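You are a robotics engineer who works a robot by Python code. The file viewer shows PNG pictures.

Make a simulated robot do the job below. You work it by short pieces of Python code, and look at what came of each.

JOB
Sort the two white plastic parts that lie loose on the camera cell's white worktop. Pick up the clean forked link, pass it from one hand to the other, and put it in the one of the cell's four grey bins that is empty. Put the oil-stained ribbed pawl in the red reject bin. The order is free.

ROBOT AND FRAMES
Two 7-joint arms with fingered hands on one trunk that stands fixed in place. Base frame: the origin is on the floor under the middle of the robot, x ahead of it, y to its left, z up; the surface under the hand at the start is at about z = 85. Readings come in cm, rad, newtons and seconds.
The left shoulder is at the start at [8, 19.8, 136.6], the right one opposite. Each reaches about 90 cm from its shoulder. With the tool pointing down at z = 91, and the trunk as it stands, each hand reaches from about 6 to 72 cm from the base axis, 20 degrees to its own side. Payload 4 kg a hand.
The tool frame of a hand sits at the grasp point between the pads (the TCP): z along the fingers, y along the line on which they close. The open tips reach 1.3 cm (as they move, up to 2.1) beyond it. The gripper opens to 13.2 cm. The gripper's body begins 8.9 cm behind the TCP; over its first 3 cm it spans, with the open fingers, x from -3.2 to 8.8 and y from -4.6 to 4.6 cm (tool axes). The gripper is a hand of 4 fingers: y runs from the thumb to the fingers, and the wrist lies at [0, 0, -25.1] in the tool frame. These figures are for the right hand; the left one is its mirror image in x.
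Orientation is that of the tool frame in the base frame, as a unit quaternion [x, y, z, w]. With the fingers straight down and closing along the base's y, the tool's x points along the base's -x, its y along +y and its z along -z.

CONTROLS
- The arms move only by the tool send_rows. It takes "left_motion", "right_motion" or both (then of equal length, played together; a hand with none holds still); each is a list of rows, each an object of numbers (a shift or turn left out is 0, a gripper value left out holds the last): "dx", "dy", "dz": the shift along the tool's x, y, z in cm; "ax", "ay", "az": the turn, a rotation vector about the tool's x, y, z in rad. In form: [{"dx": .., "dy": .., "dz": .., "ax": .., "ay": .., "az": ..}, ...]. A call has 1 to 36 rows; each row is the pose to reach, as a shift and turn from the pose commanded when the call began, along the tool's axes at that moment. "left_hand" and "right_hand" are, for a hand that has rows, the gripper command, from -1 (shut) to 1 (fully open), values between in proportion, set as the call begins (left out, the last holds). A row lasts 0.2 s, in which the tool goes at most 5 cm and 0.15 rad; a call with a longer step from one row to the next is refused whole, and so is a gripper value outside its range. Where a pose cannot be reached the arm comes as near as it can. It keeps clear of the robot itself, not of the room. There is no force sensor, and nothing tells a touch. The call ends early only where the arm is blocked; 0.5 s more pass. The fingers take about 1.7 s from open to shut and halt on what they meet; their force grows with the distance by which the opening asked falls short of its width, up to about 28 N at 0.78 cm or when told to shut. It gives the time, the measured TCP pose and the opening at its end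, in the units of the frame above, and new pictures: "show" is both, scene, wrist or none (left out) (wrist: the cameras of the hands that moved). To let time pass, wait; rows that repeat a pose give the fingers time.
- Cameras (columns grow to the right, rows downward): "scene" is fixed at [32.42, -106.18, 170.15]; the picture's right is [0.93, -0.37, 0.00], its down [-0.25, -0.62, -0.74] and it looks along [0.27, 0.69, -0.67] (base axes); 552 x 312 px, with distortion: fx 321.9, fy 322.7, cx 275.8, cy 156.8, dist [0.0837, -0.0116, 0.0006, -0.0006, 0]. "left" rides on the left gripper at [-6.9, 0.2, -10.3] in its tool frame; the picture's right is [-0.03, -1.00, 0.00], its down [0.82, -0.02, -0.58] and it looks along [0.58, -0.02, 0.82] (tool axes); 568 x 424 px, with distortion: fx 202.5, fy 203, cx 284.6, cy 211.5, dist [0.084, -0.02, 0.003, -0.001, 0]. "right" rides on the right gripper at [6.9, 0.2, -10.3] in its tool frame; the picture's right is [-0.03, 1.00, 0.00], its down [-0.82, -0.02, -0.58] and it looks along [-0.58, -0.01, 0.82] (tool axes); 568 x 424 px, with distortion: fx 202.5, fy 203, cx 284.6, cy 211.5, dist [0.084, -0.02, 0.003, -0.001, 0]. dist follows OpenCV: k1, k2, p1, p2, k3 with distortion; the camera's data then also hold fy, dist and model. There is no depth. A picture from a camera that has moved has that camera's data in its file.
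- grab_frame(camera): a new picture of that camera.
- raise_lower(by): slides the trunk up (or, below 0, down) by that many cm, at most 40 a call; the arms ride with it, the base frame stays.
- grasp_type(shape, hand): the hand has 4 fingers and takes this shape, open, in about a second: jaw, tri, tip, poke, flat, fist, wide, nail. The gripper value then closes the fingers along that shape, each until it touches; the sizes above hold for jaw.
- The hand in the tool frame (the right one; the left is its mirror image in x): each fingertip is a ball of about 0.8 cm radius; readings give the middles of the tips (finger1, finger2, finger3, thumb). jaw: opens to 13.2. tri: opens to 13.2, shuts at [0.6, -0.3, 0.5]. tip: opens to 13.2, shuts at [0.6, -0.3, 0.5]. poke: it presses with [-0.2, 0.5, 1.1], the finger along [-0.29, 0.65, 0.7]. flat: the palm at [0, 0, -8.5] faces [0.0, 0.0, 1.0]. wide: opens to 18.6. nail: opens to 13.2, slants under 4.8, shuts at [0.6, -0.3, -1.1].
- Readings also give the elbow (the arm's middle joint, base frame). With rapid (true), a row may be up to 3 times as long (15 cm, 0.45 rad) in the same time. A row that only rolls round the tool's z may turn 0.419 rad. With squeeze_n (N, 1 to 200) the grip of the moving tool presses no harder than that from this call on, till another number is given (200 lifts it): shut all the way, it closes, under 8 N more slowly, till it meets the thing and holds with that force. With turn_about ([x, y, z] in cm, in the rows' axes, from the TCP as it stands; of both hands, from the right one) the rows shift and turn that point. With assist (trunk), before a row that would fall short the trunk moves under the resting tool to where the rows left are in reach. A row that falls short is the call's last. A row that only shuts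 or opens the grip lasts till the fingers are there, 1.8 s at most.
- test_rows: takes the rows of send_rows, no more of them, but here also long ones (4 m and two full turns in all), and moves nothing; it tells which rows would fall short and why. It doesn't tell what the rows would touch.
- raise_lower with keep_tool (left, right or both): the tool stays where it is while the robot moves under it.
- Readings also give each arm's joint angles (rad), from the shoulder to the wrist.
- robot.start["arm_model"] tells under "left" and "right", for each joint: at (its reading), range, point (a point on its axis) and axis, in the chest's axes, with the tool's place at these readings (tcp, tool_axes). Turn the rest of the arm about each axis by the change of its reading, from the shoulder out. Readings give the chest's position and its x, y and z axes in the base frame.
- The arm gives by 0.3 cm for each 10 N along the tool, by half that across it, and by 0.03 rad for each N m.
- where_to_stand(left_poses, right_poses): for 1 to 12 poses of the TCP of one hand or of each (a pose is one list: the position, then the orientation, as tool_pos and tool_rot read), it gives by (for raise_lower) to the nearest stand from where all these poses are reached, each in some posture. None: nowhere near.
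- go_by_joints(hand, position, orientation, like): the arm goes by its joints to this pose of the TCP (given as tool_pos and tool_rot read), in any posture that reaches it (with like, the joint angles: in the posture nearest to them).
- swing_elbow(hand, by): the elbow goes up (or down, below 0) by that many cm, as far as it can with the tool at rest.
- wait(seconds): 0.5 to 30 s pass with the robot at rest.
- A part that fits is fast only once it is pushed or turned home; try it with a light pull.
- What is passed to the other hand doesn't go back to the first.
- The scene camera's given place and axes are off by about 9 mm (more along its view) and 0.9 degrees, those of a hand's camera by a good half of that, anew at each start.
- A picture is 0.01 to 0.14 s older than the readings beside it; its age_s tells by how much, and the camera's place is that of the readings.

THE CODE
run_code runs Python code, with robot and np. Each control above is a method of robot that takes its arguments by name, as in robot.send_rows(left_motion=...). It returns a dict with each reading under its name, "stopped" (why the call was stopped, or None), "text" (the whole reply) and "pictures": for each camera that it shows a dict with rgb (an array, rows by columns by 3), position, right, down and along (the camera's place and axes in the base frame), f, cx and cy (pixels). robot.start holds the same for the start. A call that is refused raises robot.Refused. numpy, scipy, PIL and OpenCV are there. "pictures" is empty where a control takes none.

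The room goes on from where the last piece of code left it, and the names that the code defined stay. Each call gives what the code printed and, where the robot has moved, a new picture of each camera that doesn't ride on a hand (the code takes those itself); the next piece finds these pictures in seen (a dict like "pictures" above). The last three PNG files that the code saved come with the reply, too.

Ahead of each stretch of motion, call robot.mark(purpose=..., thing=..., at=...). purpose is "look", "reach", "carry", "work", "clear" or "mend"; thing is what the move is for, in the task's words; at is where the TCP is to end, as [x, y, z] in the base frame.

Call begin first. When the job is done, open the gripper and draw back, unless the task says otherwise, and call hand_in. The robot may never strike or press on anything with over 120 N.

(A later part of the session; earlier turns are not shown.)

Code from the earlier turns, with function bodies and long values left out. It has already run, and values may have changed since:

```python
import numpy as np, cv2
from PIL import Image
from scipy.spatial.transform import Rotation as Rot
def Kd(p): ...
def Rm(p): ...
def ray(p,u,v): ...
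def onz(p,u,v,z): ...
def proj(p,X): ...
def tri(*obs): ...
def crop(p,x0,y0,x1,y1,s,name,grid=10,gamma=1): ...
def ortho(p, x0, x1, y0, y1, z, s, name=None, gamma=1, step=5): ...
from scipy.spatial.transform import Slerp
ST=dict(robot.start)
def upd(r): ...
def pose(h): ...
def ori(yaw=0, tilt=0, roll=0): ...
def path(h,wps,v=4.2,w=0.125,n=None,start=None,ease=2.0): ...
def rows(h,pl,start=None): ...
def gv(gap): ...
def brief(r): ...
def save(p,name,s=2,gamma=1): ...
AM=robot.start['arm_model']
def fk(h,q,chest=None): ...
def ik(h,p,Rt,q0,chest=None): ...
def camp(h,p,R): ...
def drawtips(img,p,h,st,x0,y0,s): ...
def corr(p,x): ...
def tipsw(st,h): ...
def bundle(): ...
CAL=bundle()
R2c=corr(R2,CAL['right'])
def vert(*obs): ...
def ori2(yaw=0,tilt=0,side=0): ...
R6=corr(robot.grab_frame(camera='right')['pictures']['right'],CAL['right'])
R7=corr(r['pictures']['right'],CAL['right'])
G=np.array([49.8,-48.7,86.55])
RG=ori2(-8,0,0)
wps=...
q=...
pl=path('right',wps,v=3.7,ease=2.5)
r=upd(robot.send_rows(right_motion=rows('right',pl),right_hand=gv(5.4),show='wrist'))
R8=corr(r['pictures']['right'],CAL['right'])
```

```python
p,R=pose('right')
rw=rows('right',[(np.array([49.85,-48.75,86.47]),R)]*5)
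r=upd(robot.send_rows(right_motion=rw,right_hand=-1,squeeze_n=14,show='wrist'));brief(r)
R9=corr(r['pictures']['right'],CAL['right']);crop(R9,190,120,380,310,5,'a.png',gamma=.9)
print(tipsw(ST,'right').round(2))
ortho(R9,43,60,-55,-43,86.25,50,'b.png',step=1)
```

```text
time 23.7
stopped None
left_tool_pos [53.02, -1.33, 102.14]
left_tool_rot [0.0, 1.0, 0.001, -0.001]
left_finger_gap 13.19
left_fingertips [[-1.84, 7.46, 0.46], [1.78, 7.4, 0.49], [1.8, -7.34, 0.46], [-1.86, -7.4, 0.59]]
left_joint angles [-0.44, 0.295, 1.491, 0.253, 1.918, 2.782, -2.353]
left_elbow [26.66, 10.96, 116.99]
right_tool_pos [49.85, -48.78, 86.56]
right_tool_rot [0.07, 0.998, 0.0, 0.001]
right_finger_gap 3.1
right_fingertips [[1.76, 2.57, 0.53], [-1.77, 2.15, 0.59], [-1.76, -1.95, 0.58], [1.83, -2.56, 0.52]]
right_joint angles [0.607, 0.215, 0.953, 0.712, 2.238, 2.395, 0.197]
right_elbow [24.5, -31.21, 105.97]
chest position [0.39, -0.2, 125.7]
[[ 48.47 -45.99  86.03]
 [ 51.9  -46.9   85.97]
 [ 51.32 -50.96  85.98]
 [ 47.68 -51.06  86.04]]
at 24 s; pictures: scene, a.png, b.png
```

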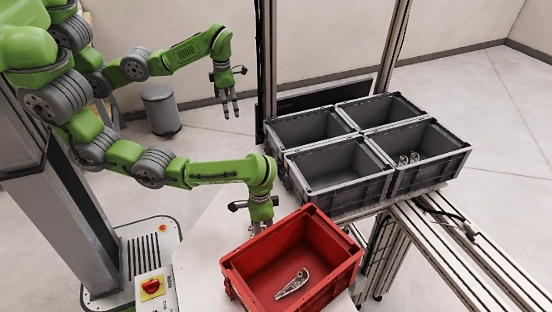

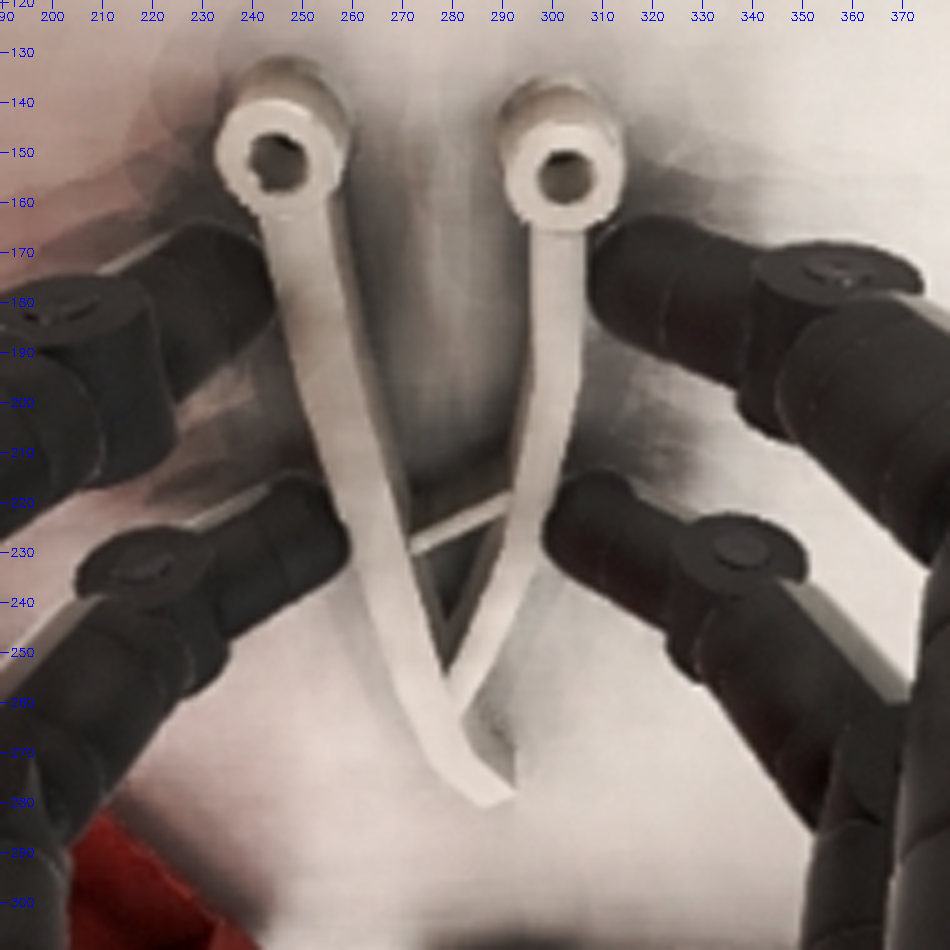

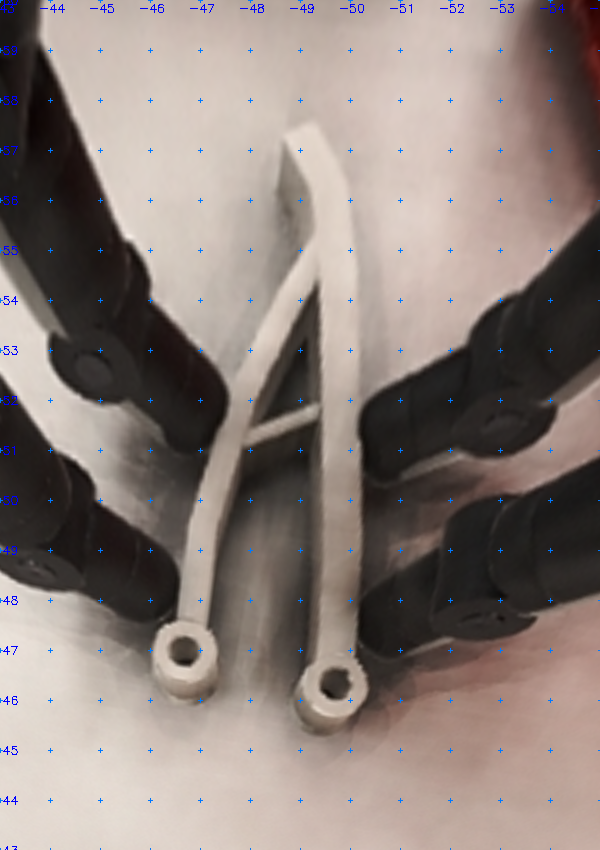

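```python
pR,RR=pose('right')
# link frame: origin at the pinch point on the stem, X toward the stem's end, Z up (as it lies now)
O=np.array([55.5,-49.65,85.68]);RL=Rot.from_euler('z',-3,degrees=True)
O_t=RR.inv().apply(O-pR);RL_t=RR.inv()*RL
print('pinch in right tool',O_t.round(2))
def left_for(O,RL,alpha,back=0):
    a=np.radians(alpha)
    z=np.array([-np.cos(a),0,np.sin(a)]);x=np.array([-np.sin(a),0,-np.cos(a)]);y=np.cross(z,x)
    Rl=RL*Rot.from_matrix(np.array([x,y,z]).T)
    return O-Rl.apply([1.8,0,.5+back]),Rl
def right_for(O,RL):
    Rr=RL*RL_t.inv();return O-Rr.apply(O_t),Rr
def ikp(h,p,R,q0,chest=None,n=8):
    p0,R0,_=fk(h,q0,chest);sl=Slerp([0,1],Rot.concatenate([R0,R]));q=np.array(q0);em=0
    for s in np.linspace(0,1,n+1)[1:]:
        q,e=ik(h,p0+s*(p-p0),sl(s),q,chest);em=max(em,e)
    return q,e,em
ch=np.array(ST['chest position'])
for yaw,t,roll in [(0,45,0),(-5,45,0),(-10,45,0),(-5,40,0),(-5,50,0),(-5,45,180)]:
  for base in (0,):
    Rp=ori(yaw,t,roll)
    q,e,em=ikp('left',np.array([75,-22.5,110.5]),Rp,ST['left_joint angles'])
    print(yaw,t,roll,q.round(2),round(e,2),round(em,2),fk('left',q)[2][5].round(1))
```

```text
pinch in right tool [-5.71 -0.07  0.89]
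0 45 0 [-0.71  1.61 -0.21  0.33  2.23  1.34 -1.16] 0.2 0.2 [ 57.1 -22.3 128.2]
-5 45 0 [-0.69  1.37  0.09  0.37  2.29  1.4  -1.33] 0.0 0.0 [ 57.3 -20.9 128.3]
-10 45 0 [-0.67  1.25  0.22  0.42  2.37  1.41 -1.46] 0.0 0.0 [ 57.5 -19.4 128.3]
-5 40 0 [-0.68  1.63 -0.21  0.33  2.36  1.36 -1.32] 0.54 0.54 [ 58.4 -20.6 129.5]
-5 50 0 [-0.71  1.18  0.26  0.45  2.24  1.38 -1.32] 0.0 0.0 [ 55.8 -20.8 126.7]
-5 45 180 [-0.69  1.41 -0.06  0.53  2.28  1.44  1.77] 0.0 0.0 [ 57.3 -20.9 128.3]
at 24 s; pictures: none, as the robot has not moved
```

```python
import itertools,time
def fastfk(h):
    m=AM[h];A=np.array(m['axis']);A/=np.linalg.norm(A,axis=1)[:,None];Pn=np.array(m['point']);at=np.array(m['at'])
    Ks=[np.array([[0,-a[2],a[1]],[a[2],0,-a[0]],[-a[1],a[0],0]]) for a in A];C=np.array(ST['chest axes']).T
    T=np.array(m['tool_axes']).T;tcp=np.array(m['tcp'])
    def f(q,ch):
        R=C.copy();t=np.array(ch,float);pts=[];ax=[]
        for i in range(7):
            pts.append(R@Pn[i]+t);ax.append(R@A[i]);d=q[i]-at[i]
            Ri=np.eye(3)+np.sin(d)*Ks[i]+(1-np.cos(d))*Ks[i]@Ks[i]
            t=t+R@(Pn[i]-Ri@Pn[i]);R=R@Ri
        return R@tcp+t,R@T,np.array(pts),np.array(ax)
    return f
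FF={h:fastfk(h) for h in('left','right')}
def fik(h,p,R,q0,ch,mg=.08,it=40):
    rg=np.array(AM[h]['range']);lo=rg[:,0]+mg;hi=rg[:,1]-mg;lo[3]=rg[3,0]+.02;q=np.clip(q0,lo,hi);M=R.as_matrix()
    for k in range(it):
        a,B,pts,ax=FF[h](q,ch);E=M@B.T
        e=np.r_[p-a,25*Rot.from_matrix(E).as_rotvec()]
        if np.linalg.norm(e)<.02:break
        J=np.vstack([np.cross(ax,a-pts).T,25*ax.T]);fr=np.ones(7,bool)
        for _ in range(3):
            Jf=J*fr;dq=Jf.T@np.linalg.solve(Jf@Jf.T+.5*np.eye(6),e)
            bad=((q<=lo+1e-6)&(dq<0))|((q>=hi-1e-6)&(dq>0))
            if not bad.any():break
            fr&=~bad
        q=np.clip(q+dq*min(1,.3/(np.abs(dq).max()+1e-9)),lo,hi)
    return q,np.linalg.norm(e),pts
qL0=np.array(ST['left_joint angles']);qR0=np.array(ST['right_joint angles'])
qP=np.array([-0.69,1.37,0.09,0.37,2.29,1.4,-1.33])
def linkR(psi,tau,rho): return Rot.from_euler('z',psi,degrees=True)*Rot.from_euler('y',-tau,degrees=True)*Rot.from_euler('x',rho,degrees=True)
res=[];t0=time.time()
for (x,y),z,psi,tau,rho in itertools.product([(50,-27),(46,-30),(52,-32)],[96,102],[80,95,110,125],[15,30,45],[0,-15,-30,-45]):
    Oo=np.array([x,y,z],float);Rl=linkR(psi,tau,rho)
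    pr,Rr=right_for(Oo,Rl);qr,er,ptr=fik('right',pr,Rr,qR0,ch,mg=.15)
    if er>.1:continue
    pl_,Rl_=left_for(Oo,Rl,15);ql,el,ptl=fik('left',pl_,Rl_,qL0,ch,mg=.12)
    if el>.1:continue
    post=np.linalg.norm(ptl[5][:2]-[63.5,-9])
    rot=np.degrees([(RR.inv()*Rr).magnitude(),(pose('left')[1].inv()*Rl_).magnitude(),(Rl_.inv()*ori(-5,45)).magnitude()])
    res.append((max(rot[:2])+rot[2]+.3*rot[:2].sum(),x,y,z,psi,tau,rho,post.round(0),rot.round(0),qr.round(2),ql.round(2),ptr[5].round(0),ptl[5].round(0)))
res.sort(key=lambda a:a[0]);print(len(res),time.time()-t0)
for a in res[:22]:print(*a)
```

```text
12 2.8653438091278076
258.1724247424459 52 -32 96 110 15 0 20.0 [114. 109.  78.] [ 0.47  0.41  1.32  0.05  2.27  2.6  -1.74] [-0.67  0.49 -0.32  1.61  1.42 -0.68  0.56] [ 56. -44. 120.] [43. -8. 98.]
272.03119666978074 52 -32 96 95 15 0 14.0 [ 99. 117.  90.] [ 0.51  0.25  1.44  0.15  2.31  2.61 -1.5 ] [-0.56  0.63 -0.31  1.39  1.76 -1.08  0.46] [ 53. -44. 120.] [50. -6. 98.]
272.6914580846766 52 -32 102 125 15 -15 25.0 [127. 111.  74.] [ 0.53  0.41  1.43  0.05  2.41  2.66 -1.99] [-0.78 -0.29  1.54  0.32  1.62 -0.28 -0.16] [ 53. -46. 125.] [ 38. -10. 104.]
274.49484726215746 50 -27 96 110 15 -15 22.0 [112. 119.  86.] [ 0.5  -0.12  1.51  0.6   2.48  2.6  -1.63] [-0.58  0.37 -0.31  1.78  1.49 -0.88  0.38] [ 47. -41. 119.] [42. -3. 98.]
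274.49484726215746 52 -32 96 110 15 -15 19.0 [112. 119.  86.] [ 0.57  0.11  1.39  0.42  2.53  2.53 -1.66] [-0.65  0.51 -0.32  1.58  1.49 -0.78  0.3 ] [ 49. -46. 119.] [44. -8. 98.]
284.540152753342 46 -30 96 125 15 -30 30.0 [126. 120.  84.] [ 0.69 -0.2   1.42  0.76  2.67  2.66 -1.98] [-0.83 -0.54  1.53  0.47  1.9  -0.31 -0.7 ] [ 41. -47. 116.] [33. -8. 98.]
291.8671103079833 52 -32 96 80 15 0 7.0 [ 84. 126. 103.] [ 0.53  0.07  1.51  0.34  2.3   2.66 -1.28] [-0.5   0.89 -0.33  0.98  2.01 -1.47  0.38] [ 49. -44. 120.] [56. -7. 98.]
294.3590016612651 52 -32 96 95 15 -15 13.0 [ 98. 128.  99.] [ 0.59 -0.07  1.44  0.64  2.55  2.5  -1.38] [-0.55  0.67 -0.32  1.33  1.81 -1.18  0.21] [ 46. -45. 119.] [51. -6. 98.]
297.6611554420279 50 -27 96 110 15 -30 21.0 [112. 129.  96.] [ 0.6  -0.13  1.02  1.3   2.7   2.61 -1.54] [-0.56  0.39 -0.31  1.75  1.53 -0.98  0.16] [ 41. -42. 116.] [44. -2. 98.]
297.6611554420279 46 -30 96 110 15 -30 24.0 [112. 129.  96.] [ 0.72 -0.29  1.24  1.18  2.68  2.65 -1.7 ] [-0.67  0.35 -0.3   1.81  1.41 -0.86  0.19] [ 37. -45. 116.] [40. -5. 98.]
297.6611554420279 52 -32 96 110 15 -30 18.0 [112. 129.  96.] [ 0.67  0.09  0.86  1.21  2.69  2.63 -1.63] [-0.63  0.53 -0.32  1.56  1.53 -0.89  0.07] [ 43. -47. 116.] [46. -7. 98.]
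318.8178837531091 46 -30 96 95 15 -30 18.0 [ 98. 139. 109.] [ 0.73 -0.37  1.11  1.49  2.71  2.56 -1.38] [-0.57  0.5  -0.31  1.61  1.75 -1.26  0.12] [ 34. -42. 116.] [46. -4. 98.]
at 24 s; pictures: none, as the robot has not moved
```

```python
def left_for(O,RL,alpha,back=0):
    a=np.radians(alpha)
    z=np.array([-np.cos(a),0,-np.sin(a)]);x=np.array([-np.sin(a),0,np.cos(a)]);y=np.cross(z,x)
    Rl=RL*Rot.from_matrix(np.array([x,y,z]).T)
    return O-Rl.apply([1.8,0,.5+back]),Rl
def follow(h,pl,q,ch,mg=.05):
    em=0;Q=[];Pt=[]
    for p,R in pl:
        q,e,pt=fik(h,p,R,q,ch,mg);em=max(em,e);Q.append(q);Pt.append(pt)
    return np.array(Q),em,np.array(Pt)
res=[];t0=time.time()
for (x,y),z,psi,tau,rho in itertools.product([(50,-25),(46,-28),(53,-25)],[101,106],[10,25,40,55],[65,80,95],[0]):
    Oo=np.array([x,y,z],float);Rl=linkR(psi,tau,rho)
    pr,Rr=right_for(Oo,Rl)
    Qr,er,ptr=follow('right',path('right',[(pR+[0,1,6],RR),(pr,Rr)],v=6,w=.25),qR0,ch)
    if er>.3:continue
    pl_,Rl_=left_for(Oo,Rl,15);pp,_=left_for(Oo,Rl,15,6)
    Ql,el,ptl=follow('left',path('left',[(pp,Rl_),(pl_,Rl_)],v=6,w=.25),qL0,ch)
    if el>.3:continue
    rot=np.degrees([(RR.inv()*Rr).magnitude(),(pose('left')[1].inv()*Rl_).magnitude(),(Rl_.inv()*ori(-5,45)).magnitude()])
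    res.append((round(max(rot[:2])+rot[2]+.3*rot[:2].sum()),x,y,z,psi,tau,rot.round(0),Qr[-1].round(2),Ql[-1].round(2),ptr[-1,[2,3,5]].round(0).tolist(),ptl[-1,5].round(0)))
res.sort(key=lambda a:a[0]);print(len(res),time.time()-t0)
for a in res[:40]:print(*a)
```

```text
0 3.5733399391174316
at 24 s; pictures: none, as the robot has not moved
```

```python
for psi,tau in [(10,80),(40,80),(55,65),(55,95),(70,80)]:
    Oo=np.array([50,-25,103.]);Rl=linkR(psi,tau,0)
    pr,Rr=right_for(Oo,Rl)
    plr=path('right',[(pR+[0,1,6],RR),(pr,Rr)],v=6,w=.25)
    Qr,er,ptr=follow('right',plr,qR0,ch)
    pl_,Rl_=left_for(Oo,Rl,15);pp,_=left_for(Oo,Rl,15,6)
    Ql,el,ptl=follow('left',path('left',[(pp,Rl_),(pl_,Rl_)],v=6,w=.25),qL0,ch)
    print(psi,tau,'R',round(er,1),'L',round(el,1),Ql[-1].round(2),ptl[-1,5].round(0));print(Qr.round(2)[::2])
```

```text
10 80 R 7.6 L 0.0 [-0.83  1.09  0.34  0.58  2.02  2.57 -1.64] [ 50. -25. 129.]
[[ 0.61  0.23  0.98  0.69  2.21  2.43  0.17]
 [ 0.64  0.    1.19  0.92  2.31  2.51  0.12]
 [ 0.72 -0.08  0.59  1.87  2.81  2.31  0.32]
 [ 0.34 -0.16  0.1   2.52  2.81  1.8   0.84]
 [-0.02 -0.51 -0.1   2.52  2.81  0.6   1.63]]
40 80 R 15.0 L 0.0 [-0.83  1.12  0.27  0.62  1.91  2.68 -1.22] [ 50. -25. 129.]
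[[ 0.61  0.23  0.98  0.69  2.21  2.43  0.17]
 [ 0.65  0.08  1.19  0.79  2.28  2.56  0.02]
 [ 0.78 -0.16  1.13  1.2   2.81  2.42  0.01]
 [ 0.78  0.51 -0.4   2.4   2.81  2.81 -0.16]
 [ 0.62  0.43 -0.4   2.52  2.81  2.81 -0.11]]
55 65 R 8.8 L 0.0 [-0.72  1.04  0.33  0.68  2.17  2.71 -0.97] [ 54. -20. 128.]
[[ 0.61  0.23  0.98  0.69  2.21  2.43  0.17]
 [ 0.66  0.09  1.22  0.74  2.28  2.59 -0.06]
 [ 0.78 -0.12  1.24  1.    2.74  2.57 -0.27]
 [ 0.75 -0.11  0.92  1.42  2.81  2.81 -0.58]
 [ 0.67 -0.29  1.19  1.25  2.81  2.81 -0.75]]
55 95 R 21.9 L 0.0 [-0.93  1.3   0.04  0.58  1.65  2.67 -0.95] [ 46. -31. 128.]
[[ 0.61  0.23  0.98  0.69  2.21  2.43  0.17]
 [ 0.67  0.09  1.18  0.78  2.31  2.57  0.  ]
 [ 0.82 -0.02  0.97  1.2   2.81  2.53 -0.08]
 [ 0.79  0.54 -0.34  2.17  2.81  2.81 -0.26]
 [ 0.62  0.47 -0.34  2.42  2.81  2.81 -0.23]
 [ 0.5   0.44 -0.34  2.52  2.81  2.81 -0.17]]
70 80 R 18.5 L 0.0 [-0.83  1.12  0.3   0.56  1.86  2.75 -0.75] [ 50. -25. 129.]
[[ 0.61  0.23  0.98  0.69  2.21  2.43  0.17]
 [ 0.66  0.13  1.19  0.7   2.26  2.59 -0.05]
 [ 0.78  0.    1.2   0.85  2.67  2.61 -0.27]
 [ 0.82  0.02  1.01  1.02  2.81  2.81 -0.62]
 [ 0.77  0.07  1.6   0.05  2.81  2.81 -1.24]
 [ 0.68  0.19  1.61  0.05  2.81  2.81 -1.48]]
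at 24 s; pictures: none, as the robot has not moved
```

```python
res=[];t0=time.time();pL,RLh=pose('left')
for dz,(x,y),z,psi,tau,rho,al in itertools.product([0,10],[(50,-25),(47,-28),(51,-29)],[97],[45,65,85,105],[10,20,30],[0,-12],[50]):
    c2=ch+[0,0,dz]
    Oo=np.array([x,y,z],float);Rl=linkR(psi,tau,rho)
    pr,Rr=right_for(Oo,Rl)
    qr,er,ptr=fik('right',pr,Rr,qR0,c2,mg=.1)
    if er>.1:continue
    pl_,Rl_=left_for(Oo,Rl,al)
    ql,el,ptl=fik('left',pl_,Rl_,qL0,c2,mg=.1)
    if el>.1 or ql[5]<0:continue
    rot=np.degrees([(RR.inv()*Rr).magnitude(),(RLh.inv()*Rl_).magnitude(),(Rl_.inv()*ori(-5,45)).magnitude()])
    res.append((round(max(rot[:2])+rot[2]+.3*rot[:2].sum()),dz,x,y,z,psi,tau,rho,qr.round(2),ql.round(2),ptr[5].round(0),ptl[5].round(0),round(np.linalg.norm(ptl[5][:2]-[63.5,-9]))))
res.sort(key=lambda a:a[0]);print(len(res),time.time()-t0)
for a in res[:60]:print(*a)
```

```text
47 -28 97 45 30 0 [ 0.68 -0.65  1.51  1.24  2.65  2.61 -0.6 ] [-0.79  1.04  0.17  0.71  2.36  2.48 -0.9 ] [ 34. -40. 117.] [ 51. -24. 122.] 19
160 10 50 -25 97 45 30 0 [ 0.55 -0.26  0.65  1.68  2.76  2.41 -0.38] [-0.72  1.04 -0.01  0.66  2.59  2.11 -0.77] [ 37. -37. 117.] [ 54. -21. 122.] 15
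160 10 47 -28 97 45 30 0 [ 0.68 -0.41  0.87  1.55  2.76  2.43 -0.52] [-0.79  1.03 -0.01  0.68  2.6   2.1  -0.69] [ 34. -40. 117.] [ 51. -24. 122.] 19
162 0 50 -25 97 45 20 0 [ 0.45 -0.54  1.56  1.15  2.36  2.7  -0.54] [-0.65  1.08  0.1   0.7   2.56  2.45 -0.96] [ 39. -35. 119.] [ 57. -18. 120.] 11
190 0 50 -25 97 65 30 -12 [ 0.58 -0.51  1.37  1.27  2.76  2.47 -0.69] [-0.74  0.71  0.4   1.    2.33  2.45 -0.71] [ 37. -38. 116.] [ 49. -18. 122.] 17
190 0 47 -28 97 65 30 -12 [ 0.7  -0.6   1.47  1.22  2.74  2.52 -0.85] [-0.81  0.71  0.4   1.    2.32  2.43 -0.63] [ 34. -41. 116.] [ 46. -21. 122.] 21
190 0 51 -29 97 65 30 -12 [ 0.65 -0.38  1.35  1.13  2.76  2.49 -0.78] [-0.78  0.93  0.19  0.91  2.44  2.27 -0.56] [ 38. -42. 116.] [ 50. -22. 122.] 18
190 10 50 -25 97 65 30 -12 [ 0.58  0.06  0.08  1.99  2.76  2.47 -0.69] [-0.74  0.67  0.22  1.03  2.55  2.11 -0.51] [ 37. -38. 116.] [ 49. -18. 122.] 17
190 10 47 -28 97 65 30 -12 [ 0.7  -0.18  0.5   1.76  2.76  2.49 -0.84] [-0.81  0.66  0.22  1.03  2.54  2.1  -0.43] [ 34. -41. 116.] [ 46. -21. 122.] 21
190 10 51 -29 97 65 30 -12 [ 0.65  0.11  0.15  1.84  2.76  2.48 -0.78] [-0.78  0.87  0.08  0.86  2.63  1.94 -0.4 ] [ 38. -42. 116.] [ 50. -22. 122.] 18
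194 0 50 -25 97 65 20 -12 [ 0.47 -0.56  1.53  1.19  2.54  2.49 -0.71] [-0.67  0.66  0.39  1.07  2.58  2.36 -0.63] [ 39. -35. 119.] [ 51. -14. 120.] 13
194 0 47 -28 97 65 20 -12 [ 0.59 -0.62  1.56  1.22  2.51  2.57 -0.88] [-0.74  0.64  0.4   1.09  2.57  2.34 -0.55] [ 36. -38. 119.] [ 48. -17. 120.] 17
194 0 51 -29 97 65 20 -12 [ 0.56 -0.43  1.5   1.06  2.55  2.5  -0.8 ] [-0.71  0.84  0.22  0.98  2.66  2.21 -0.52] [ 40. -39. 119.] [ 52. -18. 120.] 14
194 10 50 -25 97 65 20 -12 [ 0.47 -0.54  1.21  1.29  2.74  2.17 -0.57] [-0.67  0.63  0.18  1.1   2.76  2.04 -0.5 ] [ 39. -35. 119.] [ 51. -14. 120.] 13
194 10 47 -28 97 65 20 -12 [ 0.59 -0.6   1.26  1.29  2.74  2.21 -0.71] [-0.74  0.6   0.22  1.1   2.76  2.02 -0.41] [ 36. -38. 119.] [ 48. -17. 120.] 17
202 0 50 -25 97 65 30 0 [ 0.57 -0.37  1.54  0.83  2.58  2.7  -0.93] [-0.72  0.91  0.28  0.82  2.3   2.54 -0.66] [ 42. -41. 117.] [ 53. -19. 122.] 15
202 0 51 -29 97 65 30 0 [ 0.63 -0.21  1.49  0.69  2.57  2.7  -1.02] [-0.76  1.2  -0.03  0.69  2.49  2.27 -0.45] [ 43. -45. 117.] [ 54. -23. 122.] 17
202 10 50 -25 97 65 30 0 [ 0.57 -0.3   1.13  1.05  2.76  2.43 -0.8 ] [-0.72  0.89  0.06  0.85  2.54  2.18 -0.44] [ 42. -41. 117.] [ 53. -19. 122.] 15
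202 10 47 -28 97 65 30 0 [ 0.67 -0.39  1.27  0.95  2.73  2.47 -0.94] [-0.79  0.88  0.07  0.86  2.55  2.17 -0.37] [ 39. -44. 117.] [ 50. -22. 122.] 19
202 10 51 -29 97 65 30 0 [ 0.63 -0.19  1.14  0.88  2.76  2.42 -0.87] [-0.76  1.22 -0.16  0.52  2.72  1.86 -0.27] [ 43. -45. 117.] [ 54. -23. 122.] 17
205 10 50 -25 97 65 20 0 [ 0.47 -0.37  1.31  0.96  2.59  2.42 -0.76] [-0.65  0.83  0.08  0.9   2.75  2.13 -0.45] [ 43. -38. 119.] [ 54. -16. 120.] 11
205 10 47 -28 97 65 20 0 [ 0.58 -0.44  1.38  0.95  2.55  2.47 -0.89] [-0.73  0.8   0.1   0.92  2.75  2.12 -0.37] [ 40. -41. 119.] [ 51. -19. 120.] 15
234 0 50 -25 97 85 30 -12 [ 0.58 -0.3   1.47  0.83  2.68  2.62 -1.16] [-0.78  0.67  0.41  1.08  2.22  2.47 -0.37] [ 43. -42. 116.] [ 47. -18. 122.] 19
234 0 47 -28 97 85 30 -12 [ 0.68 -0.36  1.56  0.78  2.61  2.71 -1.34] [-0.86  0.67  0.41  1.07  2.21  2.46 -0.3 ] [ 40. -45. 116.] [ 44. -21. 122.] 23
234 0 51 -29 97 85 30 -12 [ 0.64 -0.15  1.42  0.7   2.67  2.63 -1.25] [-0.82  0.86  0.22  0.98  2.33  2.3  -0.22] [ 44. -46. 116.] [ 48. -22. 122.] 21
234 10 50 -25 97 85 30 -12 [ 0.58 -0.12  0.81  1.26  2.76  2.5  -1.11] [-0.78  0.62  0.22  1.11  2.45  2.12 -0.15] [ 43. -42. 116.] [ 47. -18. 122.] 19
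234 10 47 -28 97 85 30 -12 [ 0.68 -0.26  1.06  1.08  2.75  2.5  -1.23] [-0.86  0.63  0.21  1.11  2.44  2.11 -0.07] [ 40. -45. 116.] [ 44. -21. 122.] 23
234 10 51 -29 97 85 30 -12 [ 0.64 -0.01  0.8   1.12  2.76  2.5  -1.19] [-0.82  0.81  0.1   0.95  2.53  1.97 -0.03] [ 44. -46. 116.] [ 48. -22. 122.] 21
238 0 50 -25 97 85 20 -12 [ 0.5  -0.36  1.56  0.88  2.52  2.6  -1.16] [-0.72  0.56  0.42  1.22  2.47  2.34 -0.26] [ 43. -38. 119.] [ 47. -14. 120.] 17
238 0 47 -28 97 85 20 -12 [ 0.6  -0.4   1.56  0.93  2.41  2.75 -1.37] [-0.8   0.55  0.43  1.22  2.45  2.32 -0.18] [ 40. -41. 119.] [ 44. -17. 120.] 21
238 0 51 -29 97 85 20 -12 [ 0.57 -0.22  1.52  0.73  2.54  2.58 -1.22] [-0.76  0.73  0.28  1.11  2.54  2.2  -0.15] [ 44. -42. 119.] [ 48. -18. 120.] 18
238 10 50 -25 97 85 20 -12 [ 0.5  -0.36  1.25  1.    2.72  2.29 -1.  ] [-0.72  0.51  0.24  1.23  2.67  2.   -0.09] [ 43. -38. 119.] [ 47. -14. 120.] 17
238 10 47 -28 97 85 20 -12 [ 0.6  -0.42  1.32  1.    2.7   2.34 -1.14] [-0.8   0.51  0.25  1.23  2.65  1.98 -0.01] [ 40. -41. 119.] [ 44. -17. 120.] 21
238 10 51 -29 97 85 20 -12 [ 0.57 -0.22  1.21  0.89  2.72  2.3  -1.08] [-0.76  0.67  0.14  1.08  2.72  1.88 -0.01] [ 44. -42. 119.] [ 48. -18. 120.] 18
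244 0 50 -25 97 85 10 -12 [ 0.4  -0.38  1.56  0.98  2.29  2.65 -1.19] [-0.65  0.46  0.43  1.31  2.73  2.17 -0.14] [ 43. -34. 121.] [ 47. -10. 118.] 16
244 0 51 -29 97 85 10 -12 [ 0.48 -0.27  1.56  0.82  2.35  2.59 -1.22] [-0.7   0.65  0.21  1.28  2.76  2.08 -0.07] [ 44. -38. 121.] [ 48. -14. 118.] 16
248 0 51 -29 97 85 30 0 [ 0.59  0.11  1.47  0.24  2.46  2.75 -1.43] [-0.78  1.06  0.08  0.83  2.41  2.35 -0.14] [ 49. -47. 117.] [ 52. -23. 122.] 18
248 10 50 -25 97 85 30 0 [ 0.53 -0.08  1.21  0.61  2.66  2.51 -1.21] [-0.74  0.79  0.11  0.98  2.5   2.21 -0.1 ] [ 48. -43. 117.] [ 51. -19. 122.] 16
248 10 47 -28 97 85 30 0 [ 0.62 -0.14  1.3   0.56  2.59  2.57 -1.35] [-0.81  0.79  0.11  0.98  2.5   2.2  -0.02] [ 45. -46. 117.] [ 48. -22. 122.] 20
248 10 51 -29 97 85 30 0 [ 0.59  0.08  1.12  0.49  2.65  2.5  -1.28] [-0.78  1.02 -0.05  0.77  2.62  1.99  0.05] [ 49. -47. 117.] [ 52. -23. 122.] 18
250 0 51 -29 97 85 20 0 [ 0.52  0.04  1.56  0.3   2.31  2.75 -1.4 ] [-0.72  0.88  0.18  0.97  2.6   2.28 -0.1 ] [ 49. -43. 119.] [ 52. -19. 120.] 15
250 10 50 -25 97 85 20 0 [ 0.45 -0.16  1.32  0.65  2.52  2.48 -1.15] [-0.68  0.66  0.17  1.09  2.71  2.11 -0.06] [ 48. -39. 119.] [ 51. -15. 120.] 14
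250 10 47 -28 97 85 20 0 [ 0.55 -0.24  1.41  0.63  2.48  2.52 -1.27] [-0.76  0.64  0.17  1.11  2.7   2.09  0.02] [ 45. -42. 119.] [ 48. -18. 120.] 18
280 0 50 -25 97 105 30 -12 [ 0.53 -0.01  1.48  0.38  2.56  2.72 -1.6 ] [-0.83  0.66  0.4   1.11  2.09  2.5  -0.05] [ 49. -44. 116.] [ 45. -20. 122.] 22
280 0 51 -29 97 105 30 -12 [ 0.59  0.17  1.37  0.27  2.55  2.7  -1.66] [-0.86  0.86  0.21  1.01  2.21  2.34  0.11] [ 50. -48. 116.] [ 46. -24. 122.] 23
280 10 50 -25 97 105 30 -12 [ 0.53 -0.01  1.14  0.59  2.74  2.45 -1.46] [-0.83  0.62  0.2   1.15  2.34  2.15  0.21] [ 49. -44. 116.] [ 45. -20. 122.] 22
280 10 47 -28 97 105 30 -12 [ 0.62 -0.07  1.23  0.55  2.67  2.52 -1.6 ] [-0.9   0.63  0.19  1.14  2.32  2.14  0.28] [ 46. -47. 116.] [ 42. -23. 122.] 26
280 10 51 -29 97 105 30 -12 [ 0.59  0.15  1.05  0.48  2.74  2.44 -1.53] [-0.86  0.8   0.08  0.98  2.42  2.    0.33] [ 50. -48. 116.] [ 46. -24. 122.] 23
284 0 50 -25 97 105 20 -12 [ 0.48 -0.11  1.56  0.52  2.46  2.67 -1.56] [-0.79  0.52  0.42  1.29  2.31  2.34  0.09] [ 48. -40. 119.] [ 44. -16. 120.] 21
284 0 51 -29 97 105 20 -12 [ 0.54  0.04  1.49  0.38  2.49  2.63 -1.6 ] [-0.83  0.68  0.29  1.19  2.38  2.21  0.21] [ 49. -44. 119.] [ 45. -20. 120.] 22
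284 10 50 -25 97 105 20 -12 [ 0.48 -0.14  1.25  0.71  2.66  2.38 -1.4 ] [-0.79  0.46  0.24  1.31  2.52  1.99  0.3 ] [ 48. -40. 119.] [ 44. -16. 120.] 21
284 10 47 -28 97 105 20 -12 [ 0.57 -0.21  1.33  0.69  2.62  2.43 -1.52] [-0.87  0.47  0.24  1.3   2.49  1.98  0.38] [ 45. -43. 119.] [ 41. -19. 120.] 25
284 10 51 -29 97 105 20 -12 [ 0.54  0.    1.18  0.6   2.66  2.37 -1.46] [-0.83  0.62  0.15  1.16  2.56  1.87  0.39] [ 49. -44. 119.] [ 45. -20. 120.] 22
at 24 s; pictures: none, as the robot has not moved
```

```python
OH=np.array([48,-29,97.]);RH=linkR(55,28,-3);AL=50
prH,RrH=right_for(OH,RH);plH,RlH=left_for(OH,RH,AL);plPre,_=left_for(OH,RH,AL,5)
print(prH.round(1),plH.round(1),plPre.round(1))
def mid(Ra,Rb,s): return Slerp([0,1],Rot.concatenate([Ra,Rb]))(s)
lift=[(pR+[0,0,.8],RR),(pR+[0,0,2.6],RR),(pR+[0,0,4.5],RR)]
def plans(startR=None):
    p0,R0=startR or pose('right')
    wr=[(prH,RrH)]
    wl=[((47,-9,103.5),mid(RLh,RlH,.35)),((47.5,-19,103.5),mid(RLh,RlH,.75)),(plPre,RlH)]
    n=max(len(path('right',wr,start=(p0,R0))),len(path('left',wl)))
    return path('left',wl,n=n),path('right',wr,n=n,start=(p0,R0))
A,B=plans(lift[-1]);print(len(A))
print(robot.test_rows(left_motion=rows('left',[pose('left')]*3+A+[(plH,RlH)]),right_motion=rows('right',lift+B+[B[-1]]))['text'])
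Ql,el,ptl=follow('left',A+[(plH,RlH)],qL0,ch);Qr,er,ptr=follow('right',B+[B[-1]],qR0,ch)
for (a,Ra),q,pt,q2,pt2 in zip(A+[(plH,RlH)],Ql,ptl,Qr,ptr):
    cam=a+Ra.apply([[-8.8,2,-11],[-8.8,-2,-11]])
    print(a.round(0),q.round(2),'wrist-post',np.linalg.norm(pt[5][:2]-[63.5,-9]).round(0),'cam-post',np.linalg.norm(cam[:,:2]-[63.5,-9],axis=1).min().round(1),q2.round(2),pt2[3].round(0))
```

```text
[ 44.4 -33.1  95.1] [ 49.1 -27.5  97.1] [ 49.5 -26.5 102. ]
11
every row is in reach
left fingertips at the last pose, as now bent (base frame): [[44.0, -21.8, 95.9], [41.9, -24.6, 96.7], [53.8, -33.4, 97.4], [55.9, -30.6, 96.6]]
right fingertips at the last pose, as now bent (base frame): [[41.6, -32.5, 93.8], [44.1, -30.4, 95.4], [47.1, -33.0, 95.4], [45.5, -35.8, 93.8]]
[ 52.  -2. 102.] [-0.46  0.3   1.49  0.25  1.91  2.8  -2.33] wrist-post 13.0 cam-post 5.8 [0.61 0.21 1.09 0.65 2.15 2.53 0.07] [ 25. -31. 108.]
[ 50.  -4. 103.] [-0.5   0.27  1.57  0.2   1.92  2.81 -2.21] wrist-post 14.0 cam-post 6.0 [ 0.61  0.12  1.16  0.7   2.18  2.54 -0.01] [ 24. -31. 108.]
[ 48.  -6. 103.] [-0.55  0.26  1.61  0.16  1.94  2.81 -2.04] wrist-post 15.0 cam-post 6.8 [ 0.62  0.02  1.24  0.75  2.23  2.55 -0.11] [ 22. -30. 107.]
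[ 47.  -9. 103.] [-0.59  0.28  1.59  0.16  1.97  2.81 -1.88] wrist-post 15.0 cam-post 7.2 [ 0.62 -0.08  1.31  0.81  2.28  2.56 -0.2 ] [ 21. -29. 107.]
[ 47. -11. 104.] [-0.63  0.36  1.48  0.21  2.    2.81 -1.73] wrist-post 15.0 cam-post 6.9 [ 0.63 -0.17  1.36  0.86  2.33  2.57 -0.3 ] [ 19. -28. 106.]
[ 47. -14. 104.] [-0.66  0.44  1.34  0.27  2.03  2.81 -1.58] wrist-post 15.0 cam-post 7.1 [ 0.64 -0.25  1.41  0.91  2.39  2.58 -0.39] [ 18. -27. 106.]
[ 47. -17. 104.] [-0.69  0.53  1.17  0.37  2.06  2.81 -1.43] wrist-post 15.0 cam-post 7.7 [ 0.65 -0.33  1.45  0.95  2.45  2.59 -0.49] [ 17. -26. 106.]
[ 48. -20. 103.] [-0.71  0.65  0.96  0.48  2.1   2.79 -1.27] wrist-post 16.0 cam-post 8.7 [ 0.66 -0.4   1.49  0.99  2.5   2.6  -0.59] [ 16. -26. 106.]
[ 48. -23. 103.] [-0.74  0.8   0.66  0.61  2.18  2.71 -1.07] wrist-post 16.0 cam-post 10.0 [ 0.66 -0.47  1.52  1.02  2.55  2.61 -0.69] [ 15. -25. 106.]
[ 49. -26. 102.] [-0.76  0.95  0.42  0.68  2.29  2.6  -0.88] wrist-post 17.0 cam-post 11.1 [ 0.67 -0.51  1.55  1.04  2.59  2.62 -0.77] [ 14. -25. 106.]
[ 50. -27. 102.] [-0.76  1.    0.35  0.69  2.34  2.54 -0.81] wrist-post 17.0 cam-post 11.5 [ 0.67 -0.53  1.56  1.05  2.6   2.63 -0.8 ] [ 14. -24. 106.]
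[ 49. -27.  97.] [-0.78  0.98  0.22  0.75  2.45  2.38 -0.69] wrist-post 18.0 cam-post 12.6 [ 0.67 -0.53  1.56  1.05  2.6   2.63 -0.8 ] [ 14. -24. 106.]
at 24 s; pictures: scene
```

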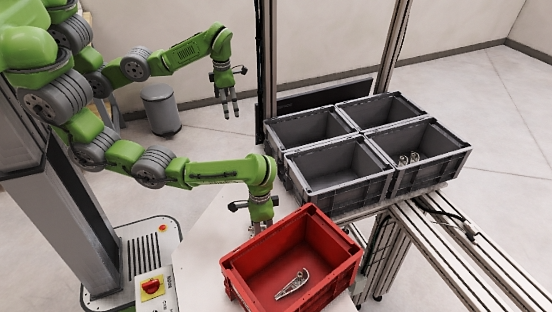

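```python
robot.mark(purpose='carry',thing='clean forked link to the hand-over',at=[float(x) for x in prH.round(1)])
r=upd(robot.send_rows(right_motion=rows('right',lift)));print(r['right_tool_pos'],r['right_finger_gap'],r['right_fingertips'])
if r['right_finger_gap']>2.4:
    wl=[((47,-9,103.5),mid(RLh,RlH,.35)),((47.5,-19,103.5),mid(RLh,RlH,.75)),(plPre,RlH)]
    A=path('left',wl,n=13);B=path('right',[(prH,RrH)],n=13)
    r=upd(robot.send_rows(left_motion=rows('left',A),right_motion=rows('right',B),left_hand=gv(4.0),show='both'));brief(r)
    R10=corr(r['pictures']['right'],CAL['right']);L1=corr(r['pictures']['left'],CAL['left']);S1=corr(r['pictures']['scene'],CAL['scene'])
    save(R10,'a.png',2,.8);save(L1,'b.png',2,.8);save(S1,'c.png',3,.8)
```

```text
[50.09, -48.81, 91.22] 3.0 [[1.71, 2.22, 0.39], [-1.82, 2.02, 0.45], [-1.76, -1.8, 0.48], [1.91, -2.31, 0.39]]
time 27.8
stopped None
left_tool_pos [49.44, -26.64, 101.79]
left_tool_rot [-0.447, 0.888, -0.067, -0.084]
left_finger_gap 3.95
left_fingertips [[-1.87, 2.75, 0.54], [1.77, 2.81, 0.51], [1.81, -2.84, 0.5], [-1.83, -2.82, 0.53]]
left_joint angles [-0.759, 1.002, 0.293, 0.763, 2.299, 2.601, -0.848]
left_elbow [30.57, -1.87, 115.67]
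right_tool_pos [44.13, -33.24, 94.87]
right_tool_rot [-0.403, 0.882, 0.103, 0.222]
right_finger_gap 3.0
right_fingertips [[1.71, 2.22, 0.39], [-1.82, 2.02, 0.45], [-1.76, -1.8, 0.48], [1.91, -2.31, 0.39]]
right_joint angles [0.668, -0.539, 1.552, 1.068, 2.583, 2.649, -0.81]
right_elbow [14.3, -24.13, 105.08]
chest position [0.19, -0.32, 125.64]
at 28 s; pictures: scene, a.png, b.png, c.png
```

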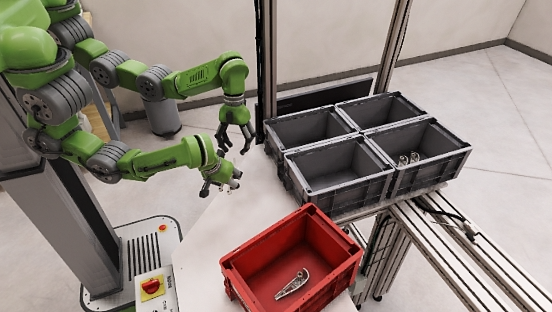

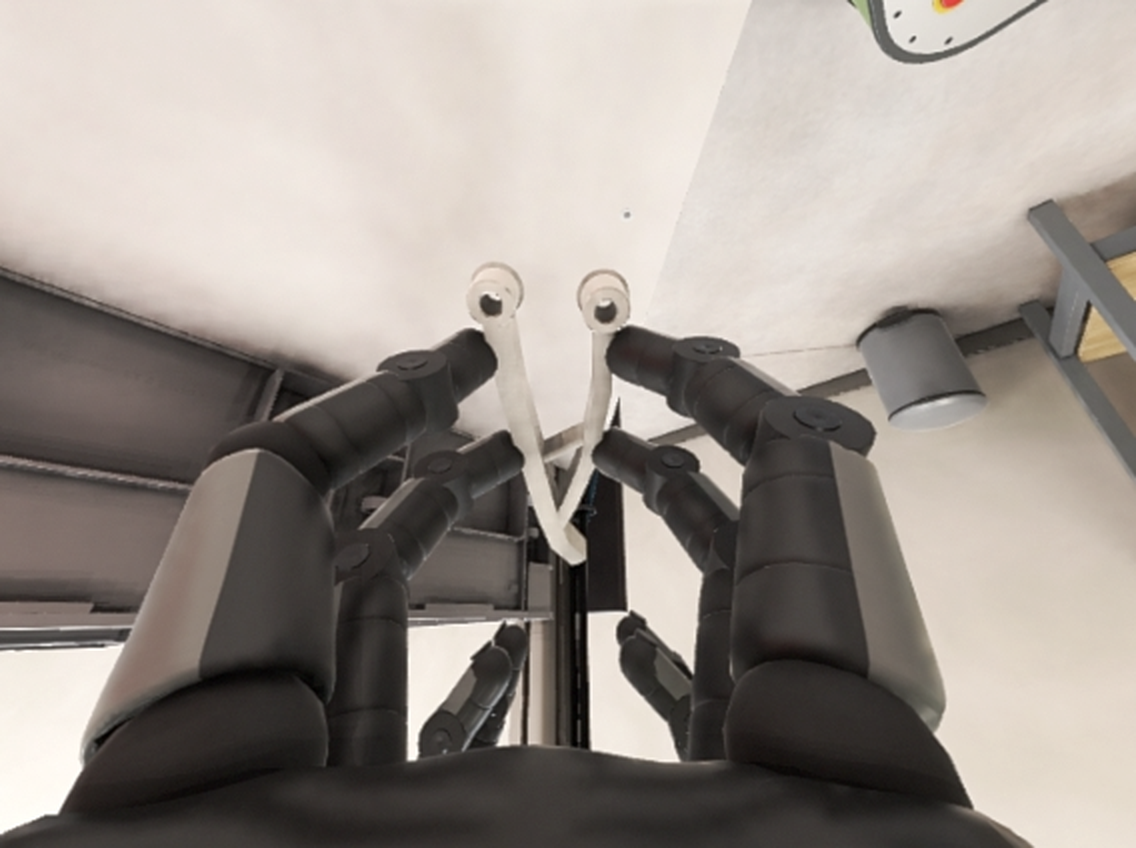

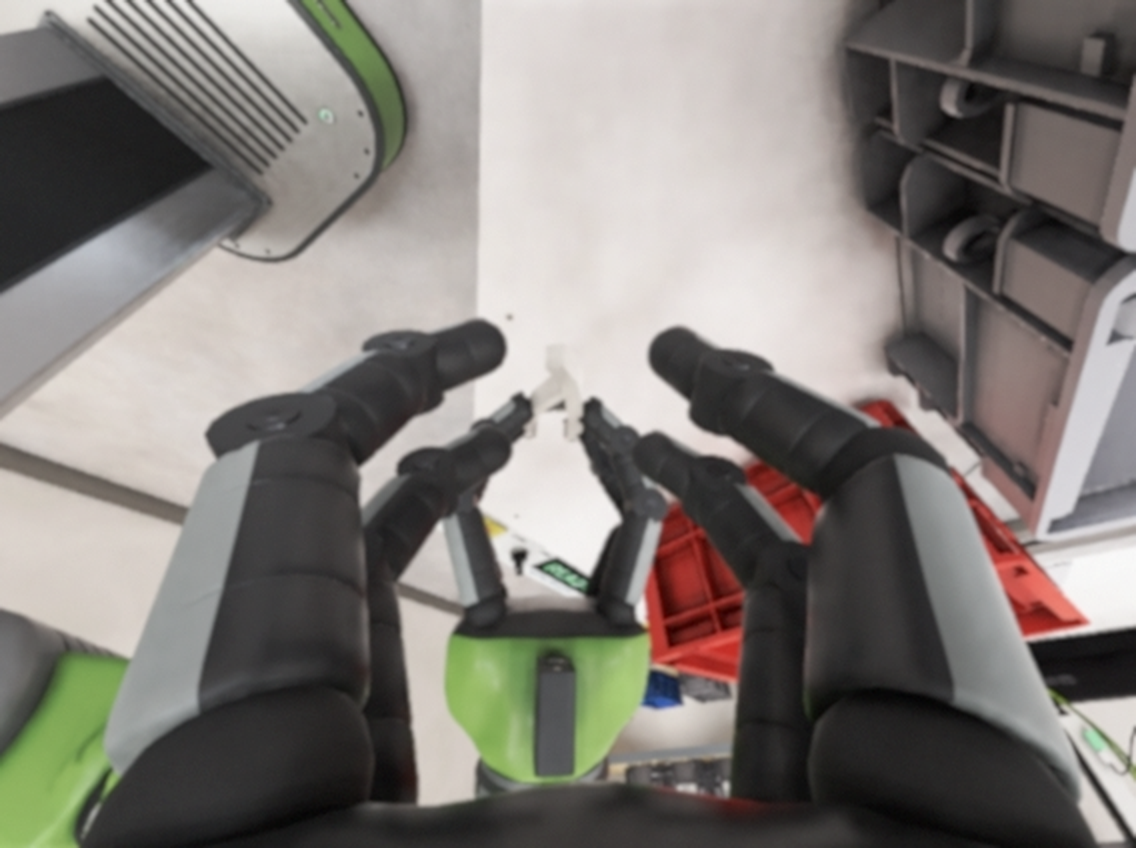

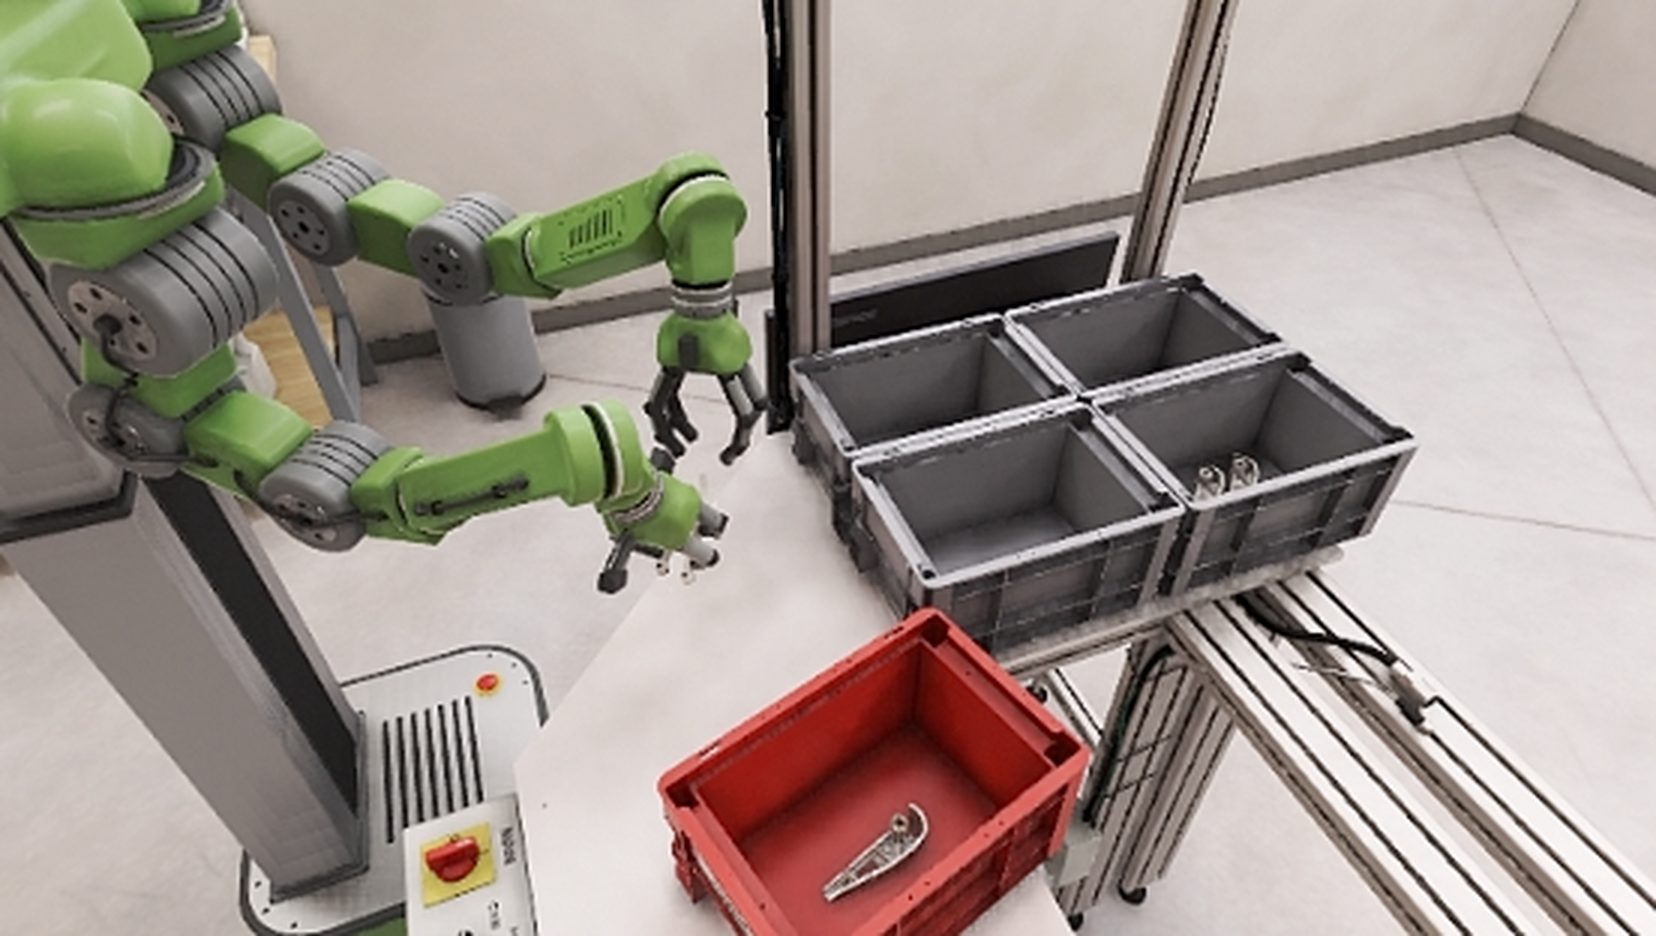

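```python
# link's top outline as it lay when gripped (base), then in the link frame
outl=np.array([(47.5,-46.6),(49.5,-46.8),(52,-47.55),(55.3,-49.3),(56,-49.2),(57.3,-48.65),(57.55,-49.25),(56.1,-49.9),(54,-50.1),(47,-50.1)])
holes=np.array([(47.0,-46.68),(46.35,-49.68)])
def LF(xy,z): return RL.inv().apply(np.c_[xy,np.full(len(xy),z)]-O)
def link_now():
    p,R=pose('right');return p+R.apply(O_t),R*RL_t
def overlay(p,box,s,name,Ol,Rl,gamma=1.3):
    x0,y0,x1,y1=box;a=crop(p,x0,y0,x1,y1,s,name,gamma=gamma)
    px=lambda X:((proj(p,X)-[x0,y0]+.5)*s).astype(np.int32)
    for z,c in((86.25,(255,0,0)),(85.1,(255,160,0))):
        cv2.polylines(a,[px(Ol+Rl.apply(LF(outl,z)))],False,c,1)
        for u in px(Ol+Rl.apply(LF(holes,z))):cv2.circle(a,tuple(int(k) for k in u),3,c,1)
    for h,c in(('left',(0,255,0)),('right',(0,200,255))):
        for t in tipsw(ST,h):
            d=(t-p['position'])@p['along'];cv2.circle(a,tuple(int(k) for k in px(t)[0]),int(s*p['f']*.8/d),c,1)
    Image.fromarray(a).save(name)
On,Rn=link_now();print(On)
overlay(R10,(210,120,350,345),5,'a.png',On,Rn,1)
overlay(L1,(220,150,350,250),9,'b.png',On,Rn,1.5)
crop(L1,250,160,310,230,14,'c.png',gamma=2.5)
```

```text
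[ 47.75568371 -29.16619197  96.79673447]
at 28 s; pictures: a.png, b.png, c.png
```

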